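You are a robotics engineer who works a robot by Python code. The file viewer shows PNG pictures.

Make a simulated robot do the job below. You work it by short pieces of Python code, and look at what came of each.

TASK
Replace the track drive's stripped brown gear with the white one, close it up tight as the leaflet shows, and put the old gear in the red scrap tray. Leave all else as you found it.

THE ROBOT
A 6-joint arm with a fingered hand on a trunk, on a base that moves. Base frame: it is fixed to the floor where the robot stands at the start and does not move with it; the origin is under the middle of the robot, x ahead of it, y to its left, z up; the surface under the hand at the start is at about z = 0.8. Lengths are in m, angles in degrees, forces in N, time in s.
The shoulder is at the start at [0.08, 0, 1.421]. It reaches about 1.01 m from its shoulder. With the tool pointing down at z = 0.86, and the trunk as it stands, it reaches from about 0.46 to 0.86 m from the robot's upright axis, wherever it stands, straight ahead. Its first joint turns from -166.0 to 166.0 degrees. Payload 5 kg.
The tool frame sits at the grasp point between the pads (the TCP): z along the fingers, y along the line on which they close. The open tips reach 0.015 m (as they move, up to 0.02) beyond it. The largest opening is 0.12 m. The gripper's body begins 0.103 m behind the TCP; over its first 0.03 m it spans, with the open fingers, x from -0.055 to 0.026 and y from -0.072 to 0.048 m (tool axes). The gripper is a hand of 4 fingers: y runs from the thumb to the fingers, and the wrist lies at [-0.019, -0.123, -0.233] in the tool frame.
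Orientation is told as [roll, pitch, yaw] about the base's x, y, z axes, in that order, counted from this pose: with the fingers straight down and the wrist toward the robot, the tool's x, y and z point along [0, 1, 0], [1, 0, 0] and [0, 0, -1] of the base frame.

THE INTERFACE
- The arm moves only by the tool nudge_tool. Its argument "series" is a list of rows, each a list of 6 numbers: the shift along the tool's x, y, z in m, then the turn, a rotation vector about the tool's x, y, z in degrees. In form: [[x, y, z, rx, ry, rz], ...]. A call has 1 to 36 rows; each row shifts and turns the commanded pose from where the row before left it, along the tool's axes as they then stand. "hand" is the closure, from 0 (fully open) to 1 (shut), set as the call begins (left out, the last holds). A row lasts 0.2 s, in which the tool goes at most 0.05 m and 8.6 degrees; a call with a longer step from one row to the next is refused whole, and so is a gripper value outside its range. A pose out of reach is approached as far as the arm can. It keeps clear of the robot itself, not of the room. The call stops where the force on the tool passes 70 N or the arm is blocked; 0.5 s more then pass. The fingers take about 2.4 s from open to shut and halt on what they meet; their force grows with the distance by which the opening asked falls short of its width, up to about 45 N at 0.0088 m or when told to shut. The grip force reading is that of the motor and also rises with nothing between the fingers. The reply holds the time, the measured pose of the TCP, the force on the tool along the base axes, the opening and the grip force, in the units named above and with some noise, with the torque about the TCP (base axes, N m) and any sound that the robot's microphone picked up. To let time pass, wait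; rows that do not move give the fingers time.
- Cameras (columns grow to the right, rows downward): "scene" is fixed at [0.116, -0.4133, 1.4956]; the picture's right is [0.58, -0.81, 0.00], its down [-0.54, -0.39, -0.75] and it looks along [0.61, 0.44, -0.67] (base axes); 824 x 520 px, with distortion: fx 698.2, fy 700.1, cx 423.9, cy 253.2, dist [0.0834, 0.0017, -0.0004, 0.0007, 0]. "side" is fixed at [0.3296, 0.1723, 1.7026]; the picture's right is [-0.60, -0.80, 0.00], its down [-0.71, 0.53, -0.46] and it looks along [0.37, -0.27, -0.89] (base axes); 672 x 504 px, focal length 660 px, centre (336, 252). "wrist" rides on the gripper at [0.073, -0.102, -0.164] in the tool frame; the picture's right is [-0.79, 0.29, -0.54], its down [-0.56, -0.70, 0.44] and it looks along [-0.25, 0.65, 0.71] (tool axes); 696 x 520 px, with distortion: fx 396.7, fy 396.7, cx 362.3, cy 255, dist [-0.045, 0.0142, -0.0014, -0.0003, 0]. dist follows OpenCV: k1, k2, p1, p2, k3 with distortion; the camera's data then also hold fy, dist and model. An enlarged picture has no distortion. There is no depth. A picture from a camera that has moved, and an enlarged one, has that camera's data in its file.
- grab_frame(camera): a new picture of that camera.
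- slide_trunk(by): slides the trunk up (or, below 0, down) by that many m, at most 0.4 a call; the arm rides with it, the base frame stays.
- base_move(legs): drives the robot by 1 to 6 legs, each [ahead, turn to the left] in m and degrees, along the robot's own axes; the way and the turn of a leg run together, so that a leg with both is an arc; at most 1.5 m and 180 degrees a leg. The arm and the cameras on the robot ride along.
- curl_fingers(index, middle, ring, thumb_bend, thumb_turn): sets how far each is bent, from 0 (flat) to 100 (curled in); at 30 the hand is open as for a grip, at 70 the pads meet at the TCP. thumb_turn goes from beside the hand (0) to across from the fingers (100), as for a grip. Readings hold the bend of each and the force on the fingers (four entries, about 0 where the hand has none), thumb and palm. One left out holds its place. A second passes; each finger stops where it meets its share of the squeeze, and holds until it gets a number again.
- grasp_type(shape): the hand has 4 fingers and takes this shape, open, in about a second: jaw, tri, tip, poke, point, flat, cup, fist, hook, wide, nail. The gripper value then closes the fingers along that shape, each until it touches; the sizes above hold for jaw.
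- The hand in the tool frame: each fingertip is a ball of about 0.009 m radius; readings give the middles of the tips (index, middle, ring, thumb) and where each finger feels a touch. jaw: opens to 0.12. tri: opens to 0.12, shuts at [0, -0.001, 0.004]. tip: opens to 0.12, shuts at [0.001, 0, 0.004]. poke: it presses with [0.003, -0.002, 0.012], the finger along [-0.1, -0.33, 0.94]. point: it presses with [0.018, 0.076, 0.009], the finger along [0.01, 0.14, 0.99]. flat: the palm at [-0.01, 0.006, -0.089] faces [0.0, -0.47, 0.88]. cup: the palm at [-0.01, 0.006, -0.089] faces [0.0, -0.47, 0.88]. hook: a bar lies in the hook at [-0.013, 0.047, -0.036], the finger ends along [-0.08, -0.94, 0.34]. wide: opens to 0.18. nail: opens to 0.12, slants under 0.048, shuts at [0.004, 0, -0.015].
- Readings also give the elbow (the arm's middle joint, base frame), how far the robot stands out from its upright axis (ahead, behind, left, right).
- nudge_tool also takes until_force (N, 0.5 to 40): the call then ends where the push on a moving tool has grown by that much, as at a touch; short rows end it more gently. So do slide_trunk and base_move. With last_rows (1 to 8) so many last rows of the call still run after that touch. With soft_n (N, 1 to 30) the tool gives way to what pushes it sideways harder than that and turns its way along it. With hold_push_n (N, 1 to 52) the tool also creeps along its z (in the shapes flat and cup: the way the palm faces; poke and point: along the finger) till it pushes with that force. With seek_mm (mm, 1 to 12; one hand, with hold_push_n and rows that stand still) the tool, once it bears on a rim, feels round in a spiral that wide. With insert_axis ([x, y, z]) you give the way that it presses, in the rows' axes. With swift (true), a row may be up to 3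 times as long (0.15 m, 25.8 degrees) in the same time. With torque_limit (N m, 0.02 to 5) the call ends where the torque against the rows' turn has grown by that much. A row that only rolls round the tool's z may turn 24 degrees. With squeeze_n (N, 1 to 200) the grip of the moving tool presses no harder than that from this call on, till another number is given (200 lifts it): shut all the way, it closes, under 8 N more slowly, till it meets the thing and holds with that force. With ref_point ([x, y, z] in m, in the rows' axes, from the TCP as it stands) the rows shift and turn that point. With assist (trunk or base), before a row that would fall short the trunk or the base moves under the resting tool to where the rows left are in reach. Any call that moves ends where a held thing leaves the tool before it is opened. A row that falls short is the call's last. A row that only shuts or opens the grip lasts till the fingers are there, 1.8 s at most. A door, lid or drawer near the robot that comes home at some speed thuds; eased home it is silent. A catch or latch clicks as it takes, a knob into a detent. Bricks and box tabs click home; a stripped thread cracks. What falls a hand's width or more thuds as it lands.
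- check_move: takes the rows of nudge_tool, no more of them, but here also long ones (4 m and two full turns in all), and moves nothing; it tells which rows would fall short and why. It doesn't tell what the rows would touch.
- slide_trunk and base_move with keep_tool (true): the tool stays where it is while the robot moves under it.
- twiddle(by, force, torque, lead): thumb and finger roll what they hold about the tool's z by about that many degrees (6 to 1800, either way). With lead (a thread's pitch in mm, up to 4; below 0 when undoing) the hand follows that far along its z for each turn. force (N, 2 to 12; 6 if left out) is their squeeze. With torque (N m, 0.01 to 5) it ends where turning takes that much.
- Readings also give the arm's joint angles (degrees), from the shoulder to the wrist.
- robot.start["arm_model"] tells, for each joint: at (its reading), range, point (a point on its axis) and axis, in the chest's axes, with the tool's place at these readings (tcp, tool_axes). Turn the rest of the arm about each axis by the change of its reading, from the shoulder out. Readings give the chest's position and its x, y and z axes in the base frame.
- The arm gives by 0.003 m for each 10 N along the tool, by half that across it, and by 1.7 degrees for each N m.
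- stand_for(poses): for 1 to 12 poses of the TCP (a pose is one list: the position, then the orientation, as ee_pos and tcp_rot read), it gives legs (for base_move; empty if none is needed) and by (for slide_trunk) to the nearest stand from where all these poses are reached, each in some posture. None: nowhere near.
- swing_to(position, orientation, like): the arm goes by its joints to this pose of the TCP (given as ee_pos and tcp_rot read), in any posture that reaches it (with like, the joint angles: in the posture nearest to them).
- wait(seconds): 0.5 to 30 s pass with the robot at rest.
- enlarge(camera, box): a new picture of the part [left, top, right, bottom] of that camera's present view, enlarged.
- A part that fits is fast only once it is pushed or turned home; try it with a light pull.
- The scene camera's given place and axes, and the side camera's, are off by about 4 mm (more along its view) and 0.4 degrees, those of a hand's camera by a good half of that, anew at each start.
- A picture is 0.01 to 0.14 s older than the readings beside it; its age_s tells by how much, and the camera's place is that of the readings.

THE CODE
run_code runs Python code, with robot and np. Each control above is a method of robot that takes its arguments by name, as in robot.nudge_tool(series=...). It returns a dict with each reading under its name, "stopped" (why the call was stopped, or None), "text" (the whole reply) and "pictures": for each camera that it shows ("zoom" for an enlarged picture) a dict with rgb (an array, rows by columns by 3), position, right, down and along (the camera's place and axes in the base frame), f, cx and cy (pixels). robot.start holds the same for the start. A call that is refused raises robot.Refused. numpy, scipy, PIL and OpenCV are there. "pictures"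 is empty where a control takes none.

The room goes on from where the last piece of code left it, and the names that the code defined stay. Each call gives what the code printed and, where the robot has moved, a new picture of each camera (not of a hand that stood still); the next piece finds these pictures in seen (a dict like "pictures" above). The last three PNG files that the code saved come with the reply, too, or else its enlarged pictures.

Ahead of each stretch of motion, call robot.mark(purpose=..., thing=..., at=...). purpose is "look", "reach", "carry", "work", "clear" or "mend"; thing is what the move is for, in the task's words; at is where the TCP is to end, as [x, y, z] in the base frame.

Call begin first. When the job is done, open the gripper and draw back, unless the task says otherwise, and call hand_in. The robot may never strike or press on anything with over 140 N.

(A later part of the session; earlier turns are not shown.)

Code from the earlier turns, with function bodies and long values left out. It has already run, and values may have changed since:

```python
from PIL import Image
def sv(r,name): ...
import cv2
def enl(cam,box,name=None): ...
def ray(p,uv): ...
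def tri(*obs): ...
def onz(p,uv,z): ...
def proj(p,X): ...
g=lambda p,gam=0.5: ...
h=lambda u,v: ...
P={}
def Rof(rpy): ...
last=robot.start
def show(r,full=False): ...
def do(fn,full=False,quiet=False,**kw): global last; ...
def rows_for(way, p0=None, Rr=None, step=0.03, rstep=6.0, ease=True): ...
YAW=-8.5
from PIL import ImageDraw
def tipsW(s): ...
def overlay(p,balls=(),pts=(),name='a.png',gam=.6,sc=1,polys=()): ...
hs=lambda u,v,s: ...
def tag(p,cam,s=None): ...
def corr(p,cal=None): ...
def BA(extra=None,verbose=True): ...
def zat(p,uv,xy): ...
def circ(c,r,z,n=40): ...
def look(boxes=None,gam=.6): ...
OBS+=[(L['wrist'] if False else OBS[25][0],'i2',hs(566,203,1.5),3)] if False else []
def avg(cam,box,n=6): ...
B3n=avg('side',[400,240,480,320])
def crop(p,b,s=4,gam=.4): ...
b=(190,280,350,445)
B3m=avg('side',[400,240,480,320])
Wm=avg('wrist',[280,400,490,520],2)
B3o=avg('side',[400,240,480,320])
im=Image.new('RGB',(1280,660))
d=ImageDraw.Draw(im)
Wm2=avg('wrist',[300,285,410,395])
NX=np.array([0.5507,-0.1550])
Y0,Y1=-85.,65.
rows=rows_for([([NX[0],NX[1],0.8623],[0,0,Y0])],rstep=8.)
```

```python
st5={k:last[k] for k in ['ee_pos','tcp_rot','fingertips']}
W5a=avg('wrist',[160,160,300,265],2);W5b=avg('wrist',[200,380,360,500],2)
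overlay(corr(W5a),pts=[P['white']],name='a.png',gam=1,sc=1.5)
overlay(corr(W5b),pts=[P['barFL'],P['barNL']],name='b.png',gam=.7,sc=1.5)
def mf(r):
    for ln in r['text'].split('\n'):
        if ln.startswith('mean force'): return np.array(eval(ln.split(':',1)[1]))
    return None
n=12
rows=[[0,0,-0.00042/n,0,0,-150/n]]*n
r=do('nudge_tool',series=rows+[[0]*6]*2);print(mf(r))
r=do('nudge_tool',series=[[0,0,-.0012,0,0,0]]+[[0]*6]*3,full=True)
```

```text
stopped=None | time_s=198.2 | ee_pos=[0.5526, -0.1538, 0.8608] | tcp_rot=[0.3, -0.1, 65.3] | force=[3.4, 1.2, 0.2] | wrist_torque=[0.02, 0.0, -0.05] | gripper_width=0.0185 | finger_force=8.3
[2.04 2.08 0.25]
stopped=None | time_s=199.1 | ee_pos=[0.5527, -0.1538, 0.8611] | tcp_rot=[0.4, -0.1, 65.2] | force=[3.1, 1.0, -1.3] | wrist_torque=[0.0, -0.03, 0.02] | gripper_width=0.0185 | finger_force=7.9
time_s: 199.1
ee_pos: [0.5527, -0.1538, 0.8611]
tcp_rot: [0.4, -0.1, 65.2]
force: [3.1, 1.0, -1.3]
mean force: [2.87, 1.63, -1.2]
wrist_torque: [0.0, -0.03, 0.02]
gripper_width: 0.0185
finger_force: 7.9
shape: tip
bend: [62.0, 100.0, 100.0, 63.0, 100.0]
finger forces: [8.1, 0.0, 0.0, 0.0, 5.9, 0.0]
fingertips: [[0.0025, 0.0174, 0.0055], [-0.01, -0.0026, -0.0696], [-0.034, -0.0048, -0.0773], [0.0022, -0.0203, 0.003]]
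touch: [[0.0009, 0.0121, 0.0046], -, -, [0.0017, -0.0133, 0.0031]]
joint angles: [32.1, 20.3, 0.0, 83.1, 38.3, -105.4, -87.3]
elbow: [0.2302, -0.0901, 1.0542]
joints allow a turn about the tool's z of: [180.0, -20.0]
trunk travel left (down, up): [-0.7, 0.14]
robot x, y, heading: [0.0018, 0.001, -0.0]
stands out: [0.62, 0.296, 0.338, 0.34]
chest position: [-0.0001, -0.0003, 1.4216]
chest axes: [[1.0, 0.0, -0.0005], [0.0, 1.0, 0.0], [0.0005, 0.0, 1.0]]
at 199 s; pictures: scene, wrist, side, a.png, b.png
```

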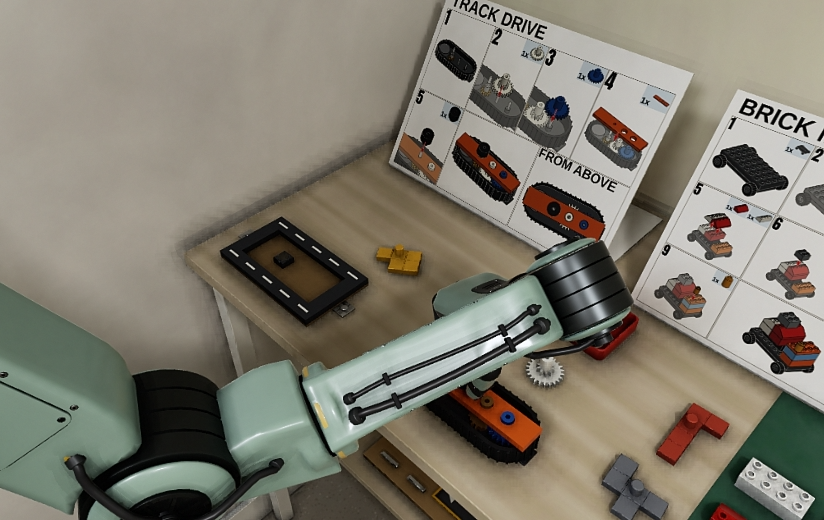

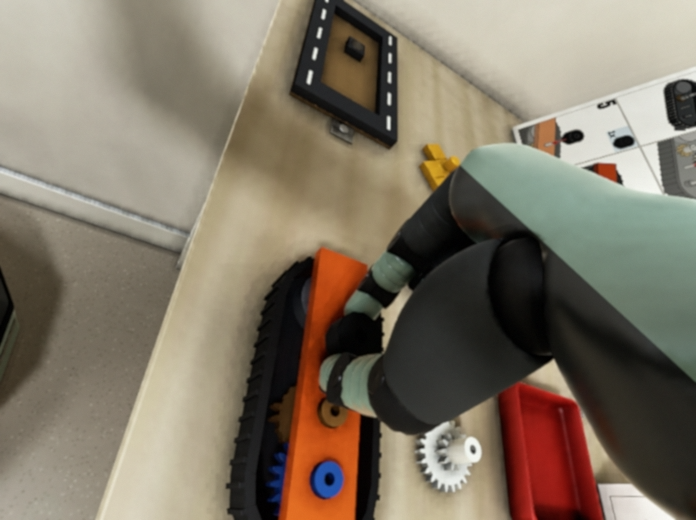

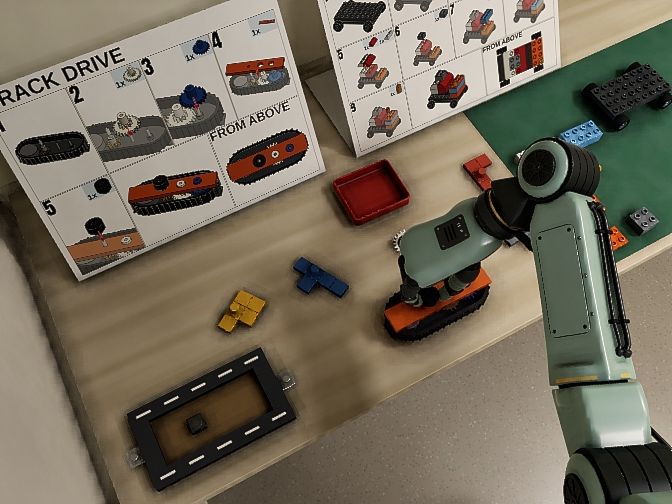

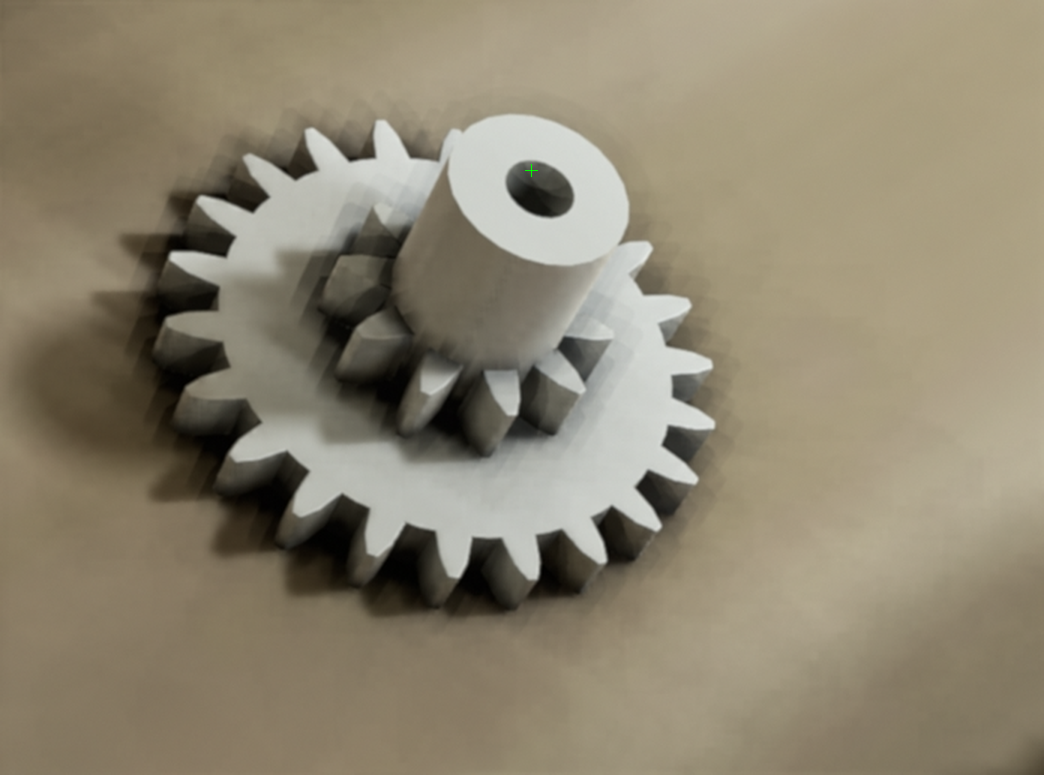

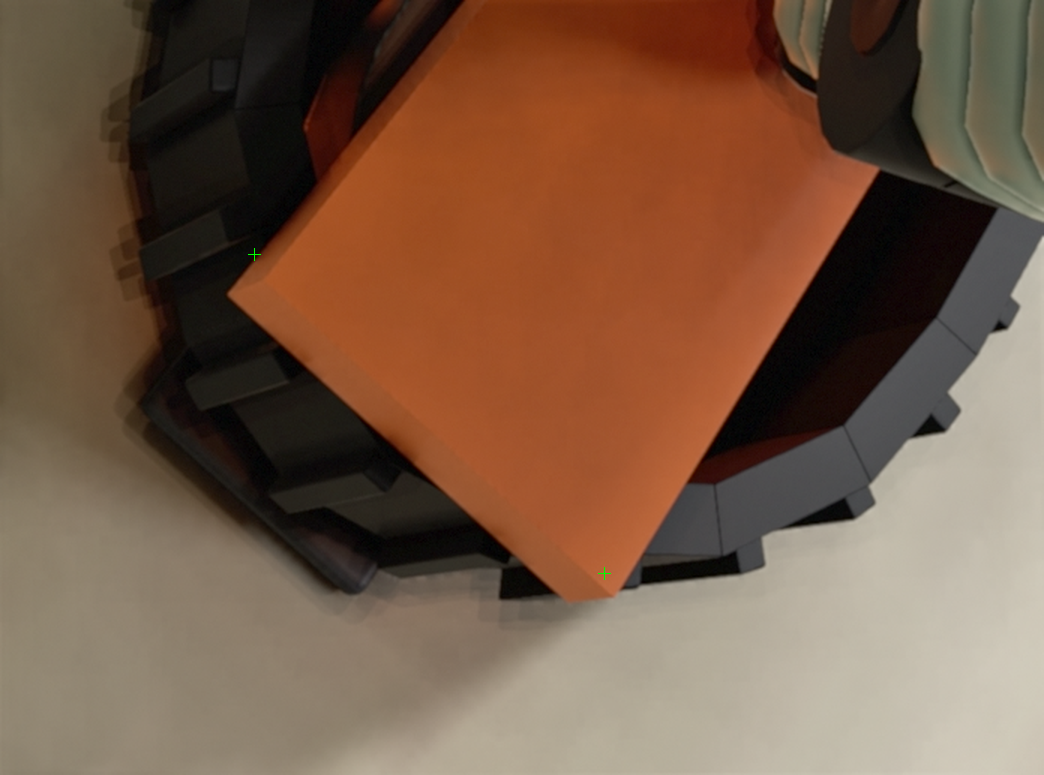

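```python
st6={k:last[k] for k in ['ee_pos','tcp_rot','fingertips']}
W6=avg('wrist',[280,400,500,520],2)
overlay(corr(W6),pts=[P[k] for k in ('blue','brown','white')],name='b.png',gam=.8,sc=2)
def undo_stroke(down):
    n=10
    r=do('nudge_tool',series=[[0,0,down/n,0,0,150/n]]*n,hand=0.67,quiet=True)
    r=do('nudge_tool',series=[[0]*6],hand=1,squeeze_n=8,quiet=True);z0=r['ee_pos'][2]
    n=12
    r=do('nudge_tool',series=[[0,0,-0.00042/n,0,0,-150/n]]*n+[[0,0,-.002,0,0,0]]+[[0]*6]*3)
    F=mf(r);print('   z0',z0,'dz',round(r['ee_pos'][2]-z0,4),'F',F)
    return F,r
robot.mark(purpose='work',thing='black thumb nut',at=[0.5517,-0.1541,0.866])
down=0.0002
for i in range(4):
    F,r=undo_stroke(down);down=.002
    if r['stopped'] or F[2]>-0.9: break
Wm2=avg('wrist',[300,285,410,395],3)
overlay(corr(Wm2),pts=[P['nut']+[0,0,dz] for dz in (0,.002,.004,.006)],name='c.png',gam=.35,sc=1.)
```

```text
stopped=None | time_s=206.7 | ee_pos=[0.5515, -0.1543, 0.8623] | tcp_rot=[0.1, 0.1, 65.3] | force=[0.9, 0.4, -0.4] | wrist_torque=[0.01, -0.01, 0.0] | gripper_width=0.0216 | finger_force=7.8
   z0 0.8607 dz 0.0016 F [0.39 0.11 0.34]
at 207 s; pictures: scene, wrist, side, b.png, c.png
```

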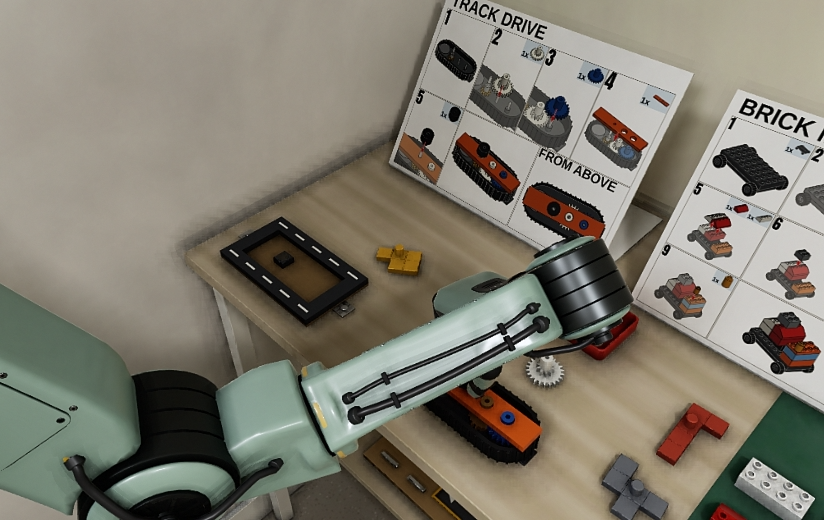

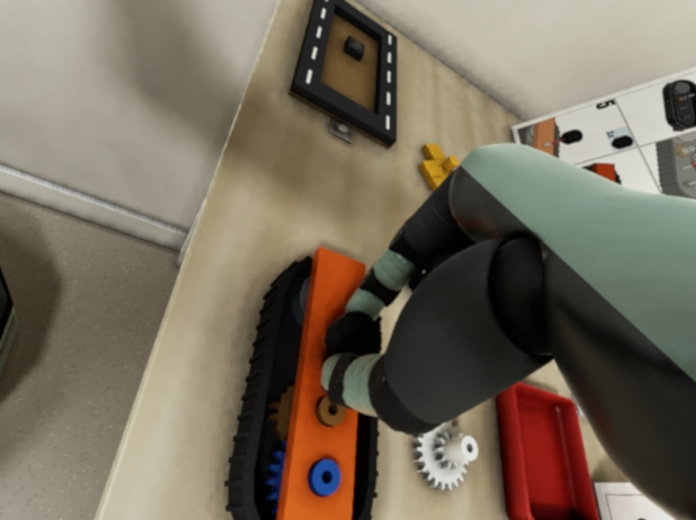

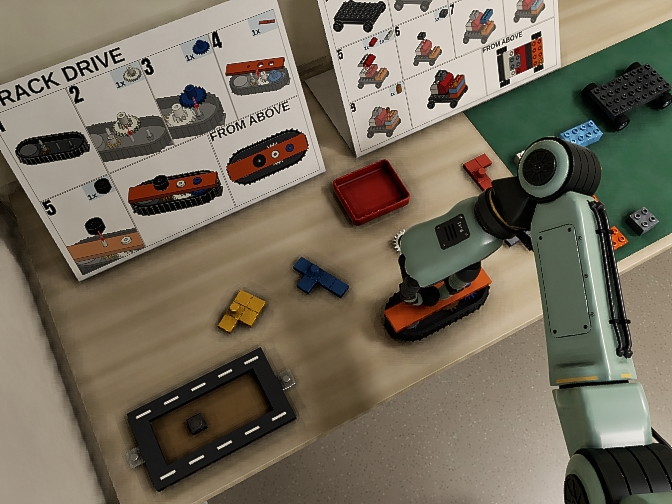

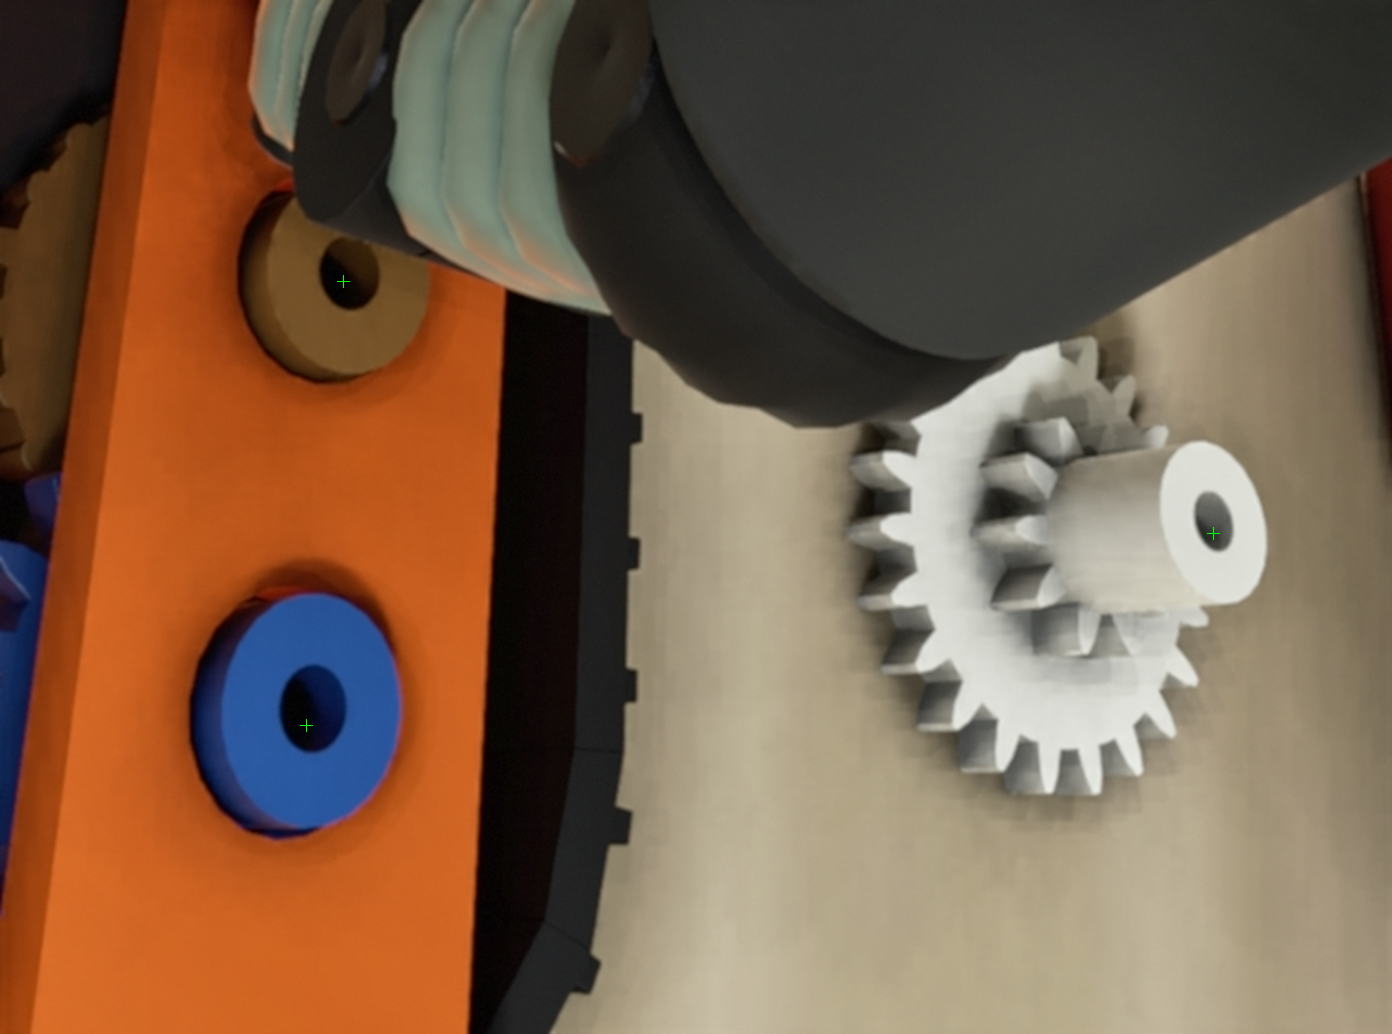

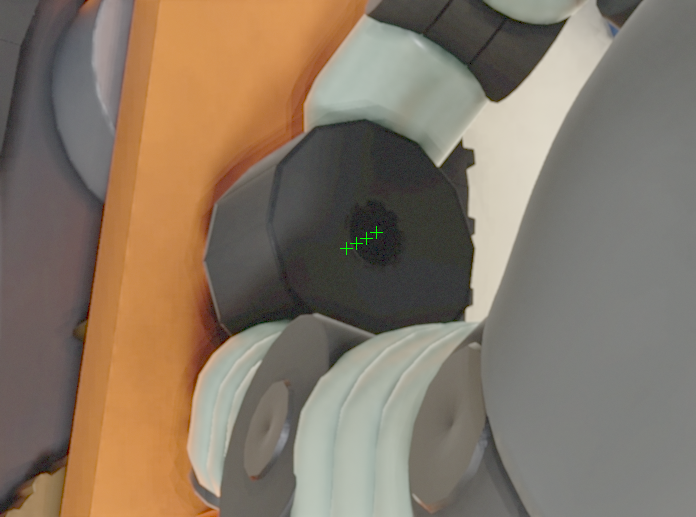

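```python
OBS=[o for o in OBS if o[1]!='nut2']
OBS+=[(W5a,'white',hs(539,188,1.5),1.5),(W5b,'barNL',hs(614,596,1.5),2),(Wm,'blue',hs(227,685,2),1.),(Wm,'white',hs(1216,637,2),1.),
(W6,'brown',hs(349,273,2),1.),(W6,'blue',hs(313,708,2),1.),(W6,'white',hs(1214,521,2),1.)]
BA()
def ortho(p,x0,x1,y0,y1,z,res=.0005):
    xs=np.arange(x1,x0,-res);ys=np.arange(y1,y0,-res);Xg,Yg=np.meshgrid(xs,ys,indexing='ij')
    V=np.stack([Xg,Yg,np.full_like(Xg,z)],-1)-p['position'];zz=V@p['along'];x=V@p['right']/zz;y=V@p['down']/zz
    if 'dist' in p:
        k1,k2,p1,p2,k3=p['dist'];r2=x*x+y*y;gg=1+k1*r2+k2*r2*r2
        x,y=x*gg+2*p1*x*y+p2*(r2+2*x*x),y*gg+p1*(r2+2*y*y)+2*p2*x*y
    return cv2.remap(p['rgb'].astype(np.float32),(p['cx']+p['f']*x).astype(np.float32),(p['cy']+p.get('fy',p['f'])*y).astype(np.float32),cv2.INTER_CUBIC).clip(0,255)
S0=corr(tag(dict(robot.start['pictures']['scene']),'scene'))
im=Image.fromarray(ortho(S0,.42,.9,-.45,.2,.80).astype(np.uint8));d=ImageDraw.Draw(im)
for x in np.arange(.45,.9,.05): v=(.9-x)/.0005;d.line([0,v,1300,v],fill=(0,160,0));d.text((2,v),f'{x:.2f}',fill=(0,0,255))
for y in np.arange(-.4,.2,.05): u=(.2-y)/.0005;d.line([u,0,u,960],fill=(0,160,0));d.text((u,2),f'{y:.2f}',fill=(0,0,255))
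im.save('a.png')
```

```text
cost 42.68126867682808 52
{'scene': (array([-0.729 , -1.0735, -2.4518]), array([-0.0021, -0.2257, -0.0274])), 'side': (array([ 0.1306, -1.5752,  1.3409]), array([ 0.086 ,  0.0137, -0.0675])), 'wrist': (array([ 0.0841, -0.4152,  0.268 ]), array([-0.038 , -0.0065,  0.1459]))}
barFL [ 0.5761 -0.0957  0.8401] [0.3033 0.3248 0.8638]
barFR [ 0.5531 -0.2537  0.8399] [0.363  0.461  0.8745]
barNL [ 0.5424 -0.0908  0.8399] [0.2764 0.3182 0.8526]
barNR [ 0.5199 -0.2487  0.8401] [0.3655 0.4603 0.8724]
blue [ 0.5415 -0.2166  0.8444] [0.3144 0.3356 0.9046]
brown [ 0.546  -0.1865  0.8441] [0.2979 0.284  0.8968]
i1 [ 0.5841 -0.161   0.892 ] [0.3278 0.321  0.393 ]
nut [ 0.5504 -0.1541  0.8615] [0.2673 0.2563 0.8513]
white [ 0.653  -0.207   0.8303] [0.4848 0.3493 0.9349]
[('wrist', 'barFL', [-2.0, 0.7]), ('wrist', 'barNL', [2.3, -3.2])]
at 207 s; pictures: a.png
```

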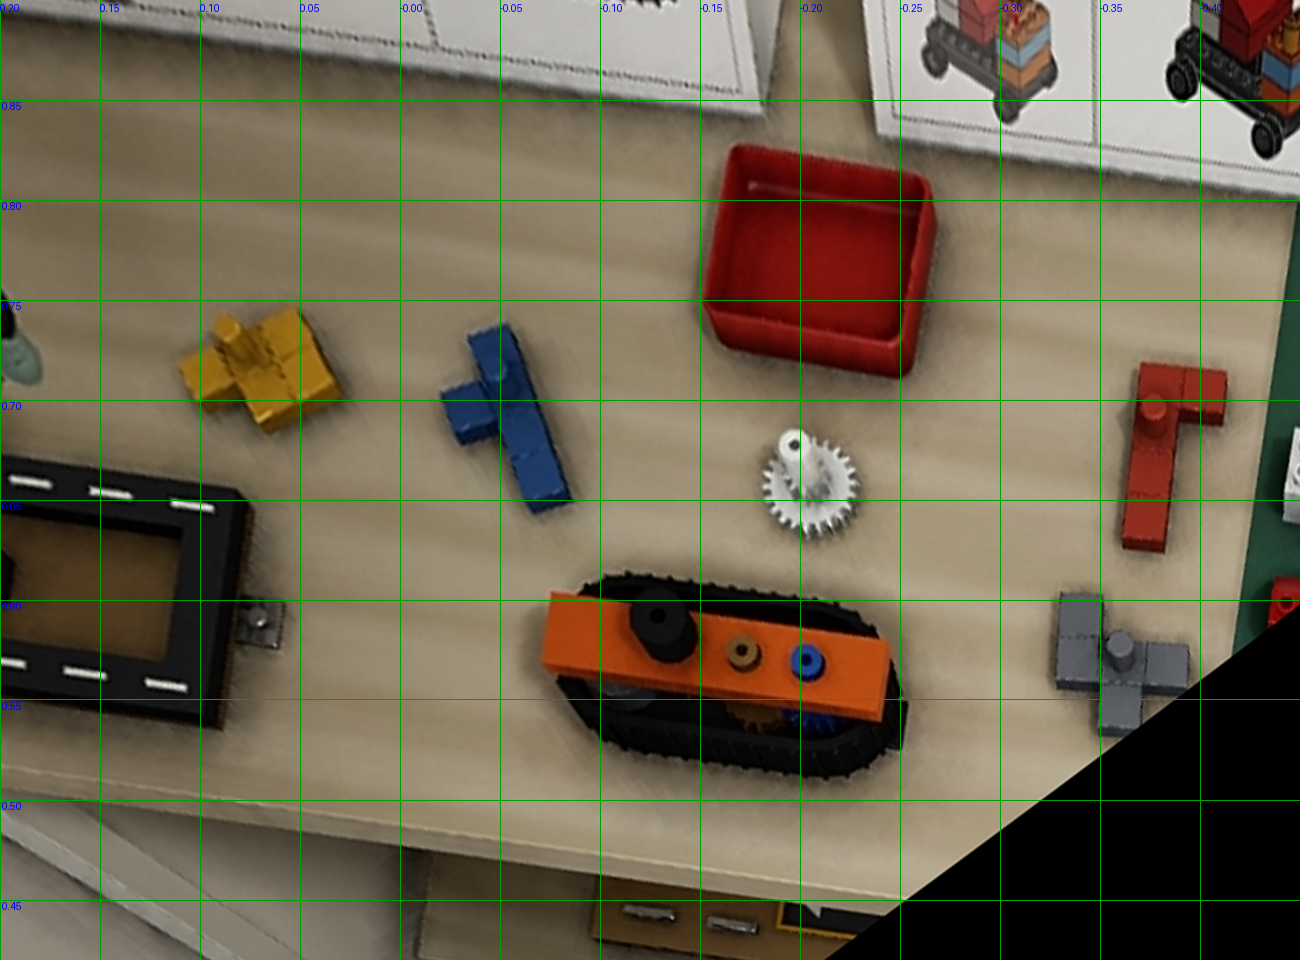

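```python
robot.mark(purpose='carry',thing='black thumb nut',at=[0.665,-0.125,0.817])
r=do('nudge_tool',series=[[0,0,-.004,0,0,0]]*6,until_force=4,full=True)
L=look()
```

```text
stopped=None | time_s=208.2 | ee_pos=[0.55, -0.1553, 0.8882] | tcp_rot=[-0.1, 0.1, 65.1] | force=[0.2, -0.1, -0.1] | wrist_torque=[0.04, 0.0, -0.01] | gripper_width=0.0216 | finger_force=8.0
time_s: 208.2
ee_pos: [0.55, -0.1553, 0.8882]
tcp_rot: [-0.1, 0.1, 65.1]
force: [0.2, -0.1, -0.1]
wrist_torque: [0.04, 0.0, -0.01]
gripper_width: 0.0216
finger_force: 8.0
shape: tip
bend: [63.0, 100.0, 100.0, 63.0, 100.0]
finger forces: [6.9, 0.1, 0.1, 0.0, 6.8, 0.0]
fingertips: [[0.0006, 0.0197, 0.0062], [-0.0113, -0.0029, -0.0708], [-0.0328, -0.0053, -0.0777], [0.0003, -0.0204, 0.0035]]
touch: [[0.0013, 0.0113, 0.0052], -, -, [0.0005, -0.0132, 0.0028]]
joint angles: [32.2, 20.8, 0.0, 87.2, 38.9, -108.6, -84.7]
elbow: [0.2308, -0.0954, 1.0555]
joints allow a turn about the tool's z of: [170.0, -10.0]
trunk travel left (down, up): [-0.7, 0.14]
robot x, y, heading: [0.0018, 0.001, -0.0]
stands out: [0.619, 0.296, 0.338, 0.339]
chest position: [-0.0002, -0.001, 1.4199]
chest axes: [[1.0, 0.0, -0.0001], [0.0, 1.0, 0.0001], [0.0001, -0.0001, 1.0]]
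at 208 s; pictures: scene, wrist, side, a.png, b.png, c.png
```

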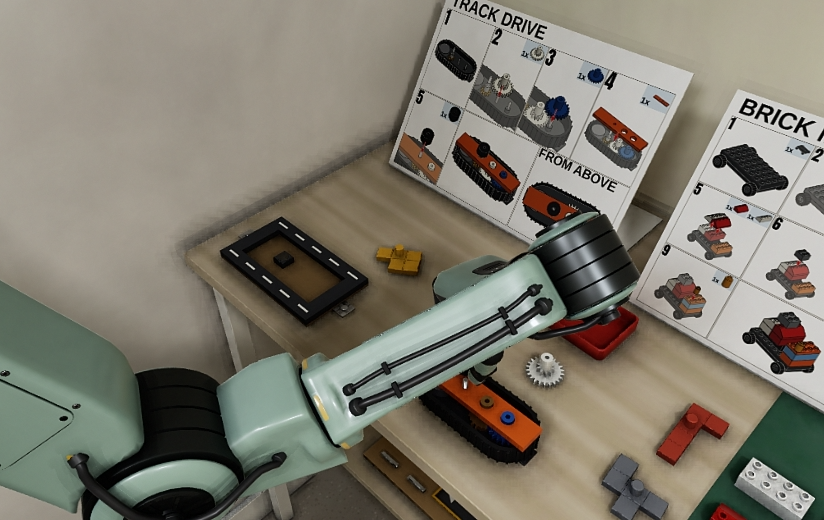

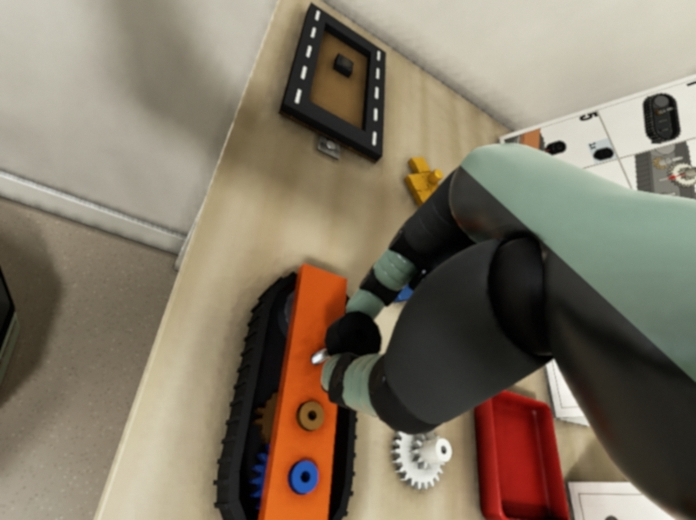

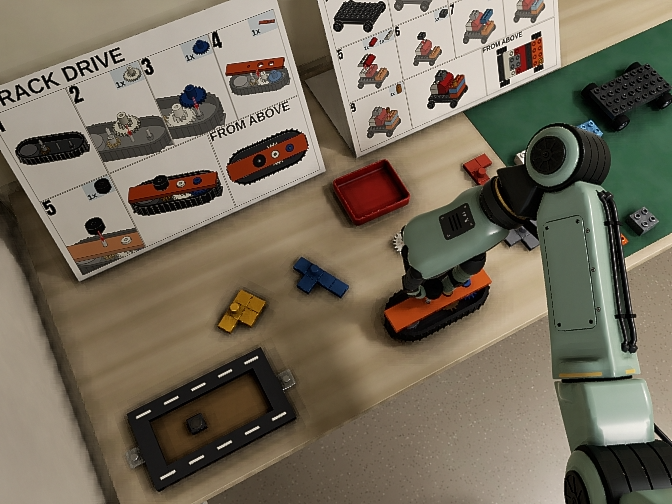

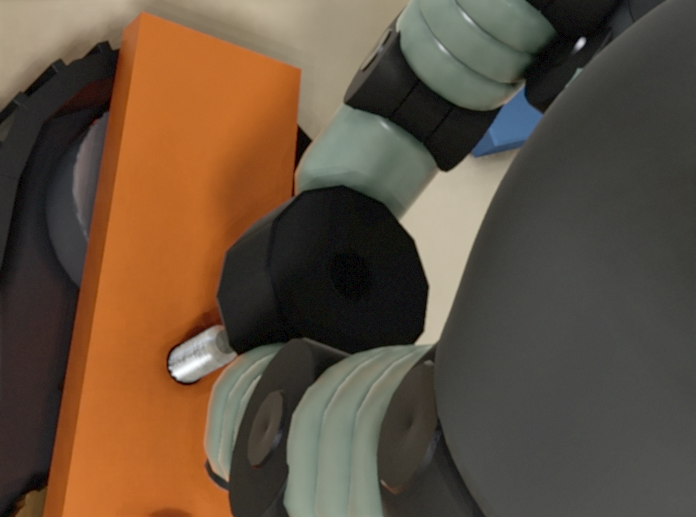

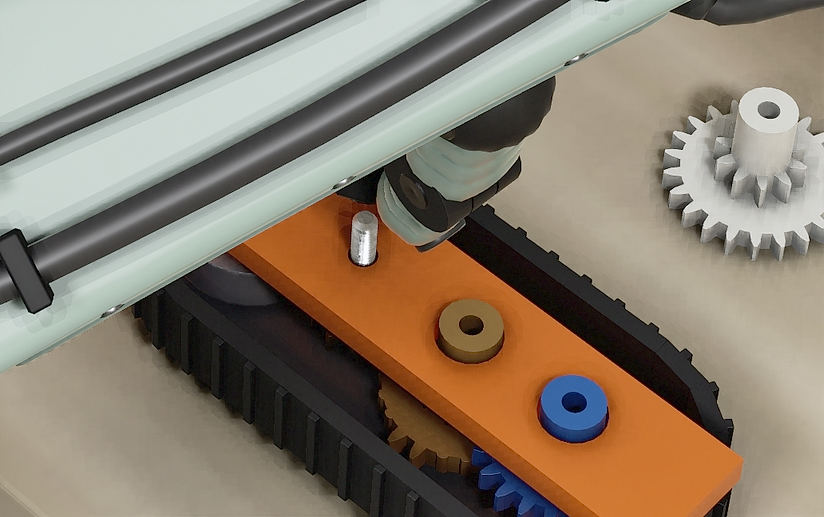

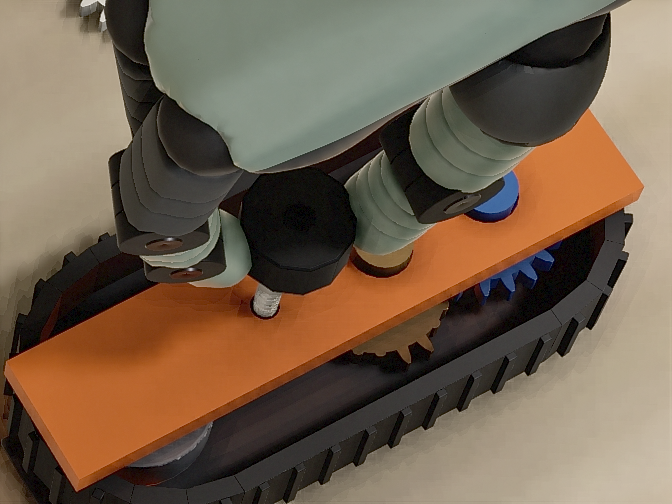

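```python
rows=rows_for([([0.625,-0.133,0.885],[0,0,12],0.02),([0.657,-0.126,0.865],[0,0,-5],0.02),([0.665,-0.125,0.843],[0,0,YAW],0.015),([0.665,-0.125,0.824],[0,0,YAW],0.012)],rstep=8)
r=do('nudge_tool',series=rows)
r=do('nudge_tool',series=[[0,0,.002,0,0,0]]*7,until_force=1.5,full=True)
L=look({'scene':[470,290,580,380],'side':[320,220,420,300]})
```

```text
stopped=None | time_s=211.5 | ee_pos=[0.6662, -0.1243, 0.8222] | tcp_rot=[0.0, 0.3, -8.6] | force=[1.0, 0.5, -0.5] | wrist_torque=[0.03, -0.02, 0.02] | gripper_width=0.0215 | finger_force=8.2
stopped=stopped in row 4: the force on the tool changed by as much as was asked; the commanded pose now lies on the row's line, as far along as the tool got | time_s=212.9 | ee_pos=[0.6656, -0.1244, 0.8177] | tcp_rot=[0.0, 0.2, -8.6] | force=[0.8, 0.8, 0.6] | wrist_torque=[-0.01, 0.03, 0.03] | gripper_width=0.0198 | finger_force=8.0
time_s: 212.9
ee_pos: [0.6656, -0.1244, 0.8177]
tcp_rot: [0.0, 0.2, -8.6]
force: [0.8, 0.8, 0.6]
wrist_torque: [-0.01, 0.03, 0.03]
gripper_width: 0.0198
finger_force: 8.0
shape: tip
bend: [62.0, 100.0, 100.0, 64.0, 100.0]
finger forces: [7.0, 0.1, 0.0, 0.0, 6.9, 0.1]
fingertips: [[0.0027, 0.0193, 0.0046], [-0.0113, -0.0029, -0.0708], [-0.0328, -0.0053, -0.0777], [0.0003, -0.0203, 0.0043]]
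touch: [[0.0024, 0.0129, 0.0047], -, -, [0.0011, -0.0125, 0.0046]]
joint angles: [15.2, 14.2, 0.0, 84.8, 4.5, -62.6, -7.4]
elbow: [0.213, -0.0366, 1.0377]
joints allow a turn about the tool's z of: [120.0, -90.0]
trunk travel left (down, up): [-0.7, 0.14]
robot x, y, heading: [0.0018, 0.001, -0.0]
stands out: [0.72, 0.296, 0.338, 0.338]
chest position: [-0.0006, -0.0009, 1.4199]
chest axes: [[1.0, 0.0, 0.0002], [0.0, 1.0, 0.0], [-0.0002, 0.0, 1.0]]
stopped in row 4: the force on the tool changed by as much as was asked; the commanded pose now lies on the row's line, as far along as the tool got
at 213 s; pictures: scene, wrist, side, a.png, b.png, c.png
```

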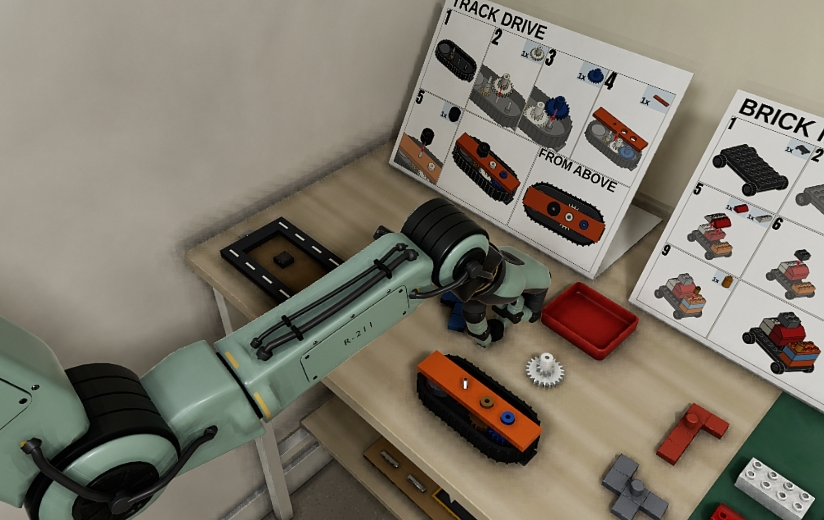

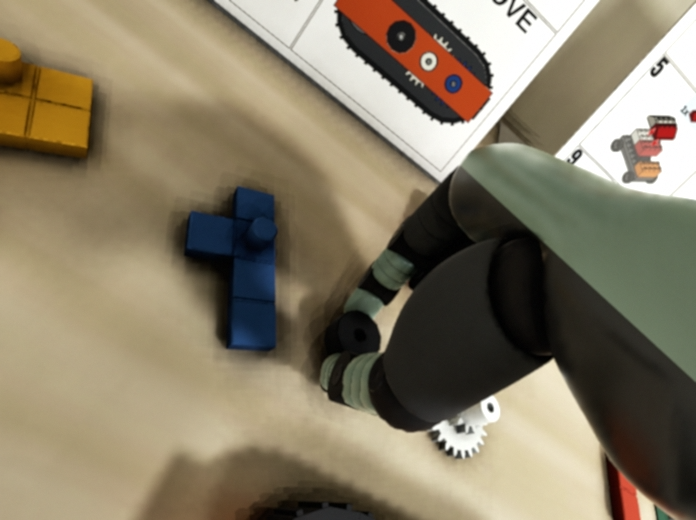

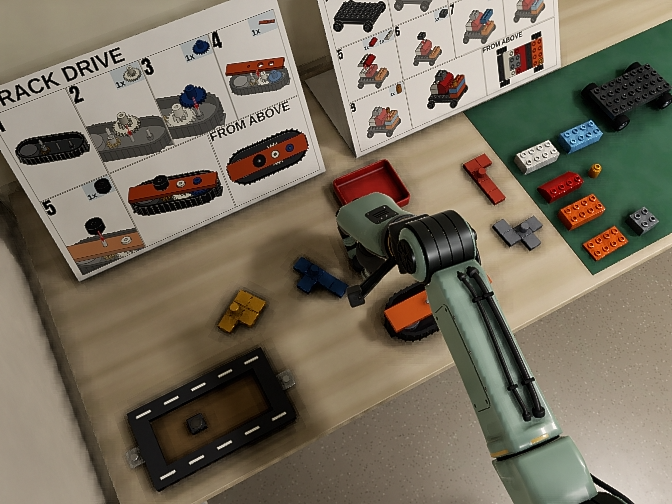

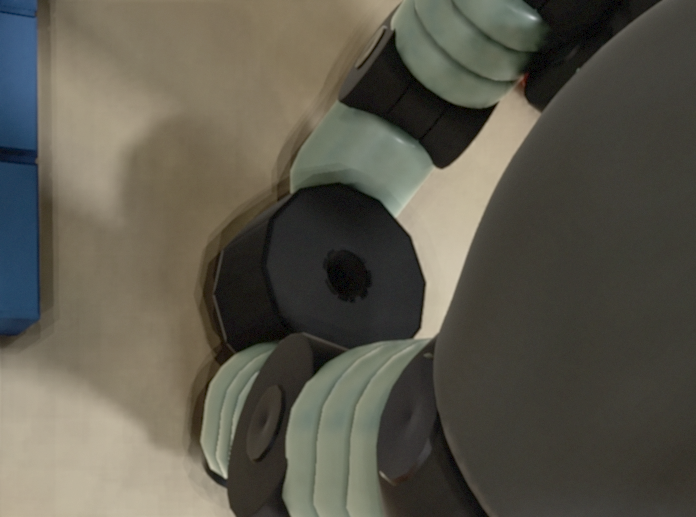

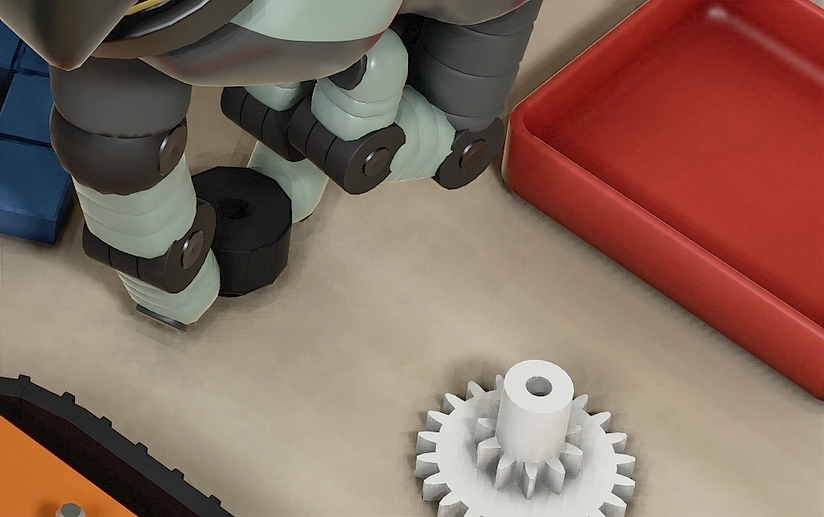

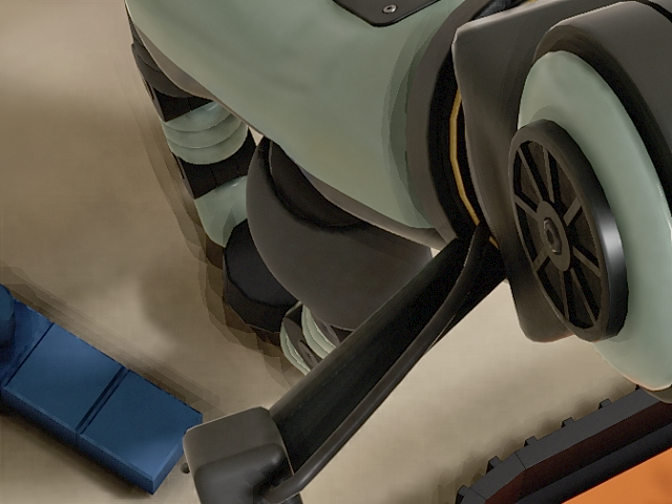

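```python
A5=avg('scene',[410,345,550,470],4)
BC=(P['barFL']+P['barNL']+P['barFR']+P['barNR'])/4
ax=(P['barFL']+P['barNL']-P['barFR']-P['barNR']);BYAW=np.degrees(np.arctan2(-ax[0],ax[1]));print(BC,BYAW)
robot.mark(purpose='clear',thing='black thumb nut',at=[0.655,-0.128,0.875])
r=do('nudge_tool',series=[[0]*6],hand=0.66)
robot.mark(purpose='reach',thing='orange bar',at=[float(BC[0]),float(BC[1]),0.885])
r=do('nudge_tool',series=rows_for([([0.6655,-0.1245,0.85],[0,0,YAW],.017),([0.645,-0.133,0.88],[0,0,YAW],.025),([0.60,-0.152,0.89],[0,0,YAW],.03),([BC[0],BC[1],0.885],[0,0,BYAW],.025)]))
r=do('grasp_type',shape='tri',full=True)
```

```text
[ 0.5479 -0.1722  0.84  ] -8.198304967553629
stopped=None | time_s=214.6 | ee_pos=[0.6655, -0.1255, 0.8171] | tcp_rot=[0.0, 0.3, -8.6] | force=[0.0, 0.3, -0.6] | wrist_torque=[0.0, 0.01, -0.01] | gripper_width=0.0396 | finger_force=0.1
stopped=None | time_s=216.9 | ee_pos=[0.5484, -0.1713, 0.8853] | tcp_rot=[0.2, -0.4, -8.1] | force=[-0.1, -0.1, -0.7] | wrist_torque=[0.02, -0.03, 0.02] | gripper_width=0.0396 | finger_force=0.1
stopped=None | time_s=217.8 | ee_pos=[0.5487, -0.1711, 0.8853] | tcp_rot=[0.1, -0.3, -8.1] | force=[-0.2, 0.4, 1.0] | wrist_torque=[0.02, 0.01, 0.0] | gripper_width=0.1115 | finger_force=0.1
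time_s: 217.8
ee_pos: [0.5487, -0.1711, 0.8853]
tcp_rot: [0.1, -0.3, -8.1]
force: [-0.2, 0.4, 1.0]
wrist_torque: [0.02, 0.01, 0.0]
gripper_width: 0.1115
finger_force: 0.1
shape: tri
bend: [31.0, 33.0, 95.0, 33.0, 98.0]
finger forces: [0.1, 0.0, 0.1, 0.0, 0.0, 0.0]
fingertips: [[0.0102, 0.0682, 0.0038], [-0.0126, 0.064, 0.0052], [-0.0336, -0.0085, -0.0648], [0.0001, -0.0691, 0.0025]]
joint angles: [26.8, 2.7, 0.0, 111.1, 11.4, -78.3, -17.4]
elbow: [0.1324, -0.0257, 1.0171]
trunk travel left (down, up): [-0.7, 0.14]
robot x, y, heading: [0.0018, 0.001, -0.0]
stands out: [0.638, 0.296, 0.338, 0.338]
chest position: [-0.0004, -0.001, 1.4199]
chest axes: [[1.0, 0.0, 0.0], [0.0, 1.0, 0.0], [0.0, 0.0, 1.0]]
at 218 s; pictures: scene, wrist, side, 118_zoom.png, 119_zoom.png, 120_zoom.png
```

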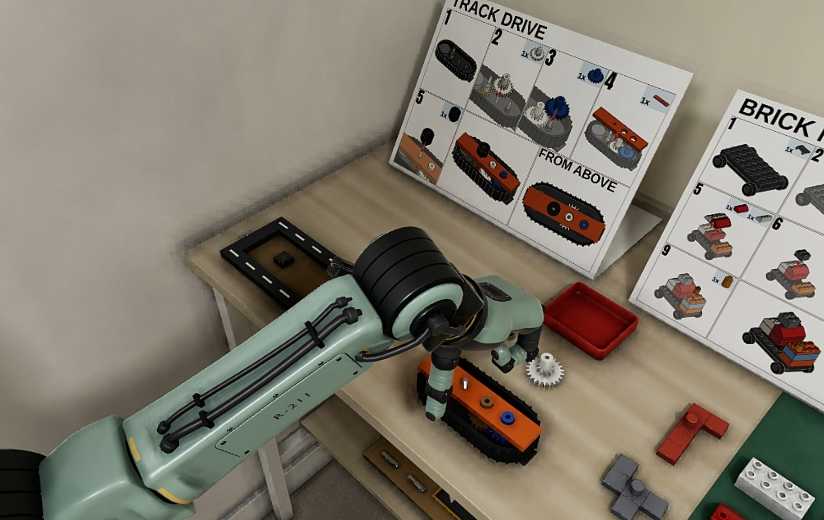

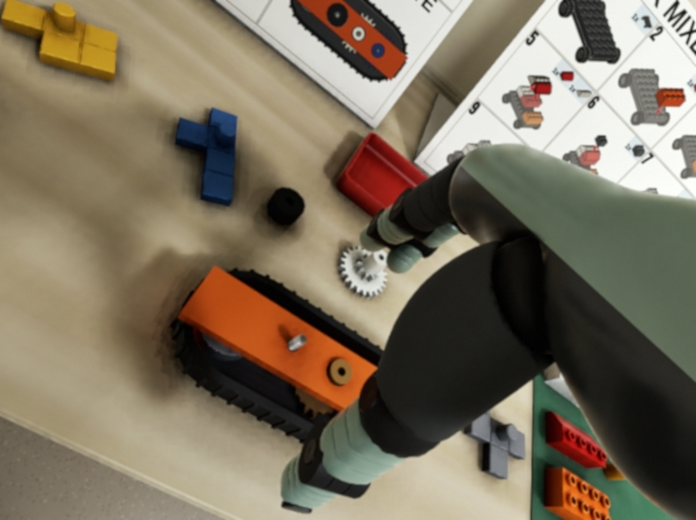

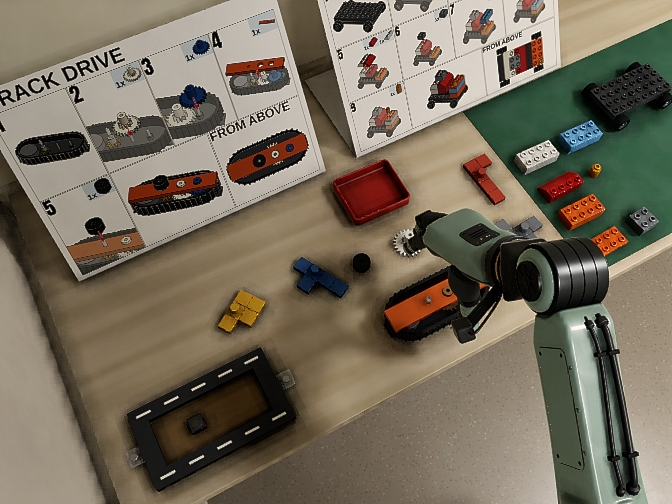

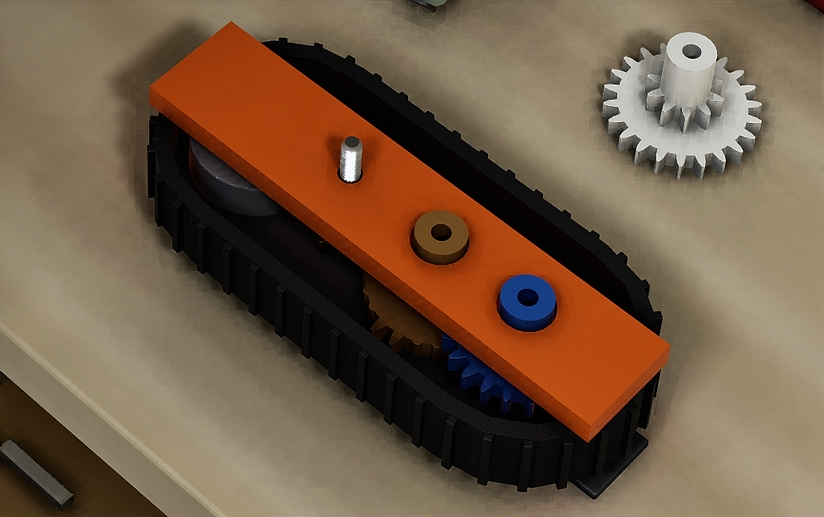

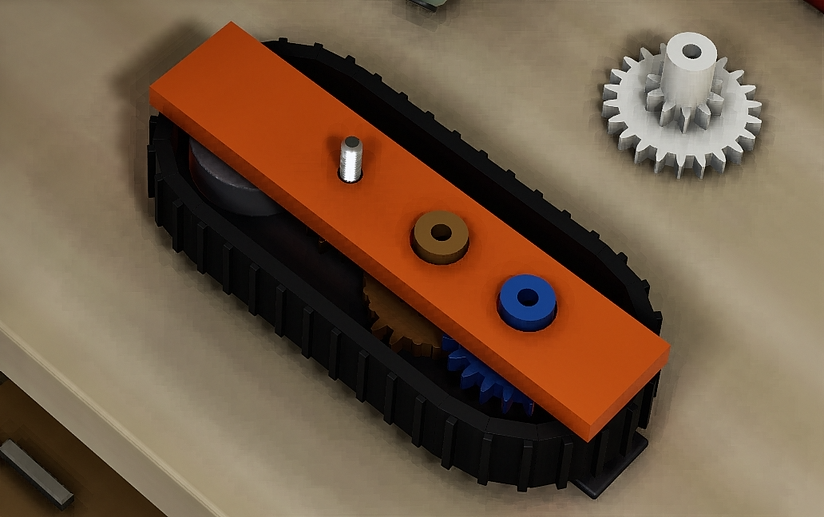

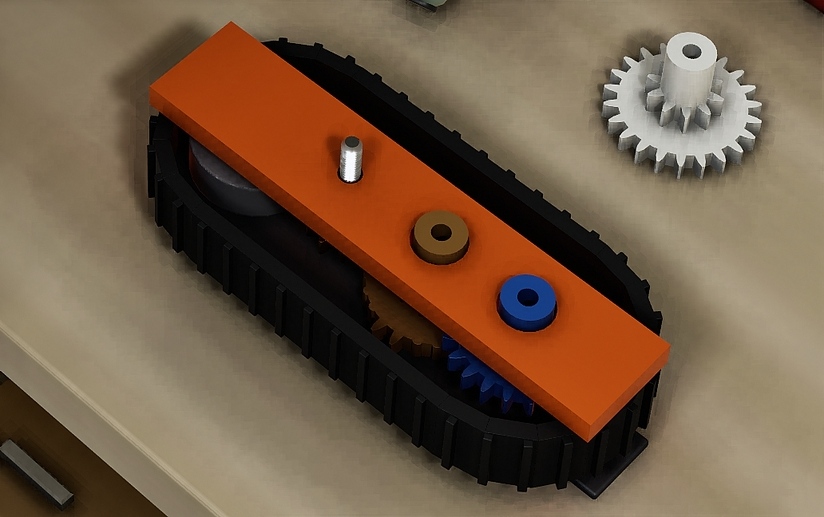

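```python
Ws=avg('wrist',[260,305,370,400],3);As=avg('scene',[445,368,505,420],3);Bs=avg('side',[410,278,460,316],3)
for p,n in ((Ws,'a.png'),(As,'b.png'),(Bs,'c.png')):
    overlay(corr(p),pts=[P['brown'],[P['nut'][0],P['nut'][1],.854],[P['nut'][0],P['nut'][1],.84]],name=n,gam=.9,sc=1.)
tg=[BC[0],BC[1],0.852]
robot.mark(purpose='reach',thing='orange bar',at=[float(BC[0]),float(BC[1]),0.843])
rows=rows_for([([BC[0],BC[1],0.873],[0,0,BYAW],.003),(tg,[0,0,BYAW],.0055)])
r=do('nudge_tool',series=rows,hand=0.715,full=True)
```

```text
stopped=None | time_s=220.3 | ee_pos=[0.5483, -0.1722, 0.8512] | tcp_rot=[0.1, -0.3, -8.1] | force=[-0.3, 0.5, 0.4] | wrist_torque=[0.0, -0.02, 0.01] | gripper_width=0.0347 | finger_force=0.0
time_s: 220.3
ee_pos: [0.5483, -0.1722, 0.8512]
tcp_rot: [0.1, -0.3, -8.1]
force: [-0.3, 0.5, 0.4]
wrist_torque: [0.0, -0.02, 0.01]
gripper_width: 0.0347
finger_force: 0.0
shape: tri
bend: [59.0, 59.0, 95.0, 58.0, 100.0]
finger forces: [0.1, 0.0, 0.1, 0.0, 0.1, 0.1]
fingertips: [[0.0114, 0.0251, 0.0052], [-0.0109, 0.026, 0.0041], [-0.0328, -0.008, -0.0656], [0.0006, -0.0261, 0.0032]]
joint angles: [27.0, 1.4, 0.0, 106.7, 11.8, -72.8, -18.8]
elbow: [0.1224, -0.0227, 1.0138]
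joints allow a turn about the tool's z of: [110.0, -100.0]
trunk travel left (down, up): [-0.7, 0.14]
robot x, y, heading: [0.0018, 0.001, -0.0]
stands out: [0.618, 0.296, 0.338, 0.338]
chest position: [-0.0002, -0.0009, 1.4199]
chest axes: [[1.0, 0.0, 0.0], [0.0, 1.0, 0.0], [0.0, 0.0, 1.0]]
at 220 s; pictures: scene, wrist, side, a.png, b.png, c.png
```

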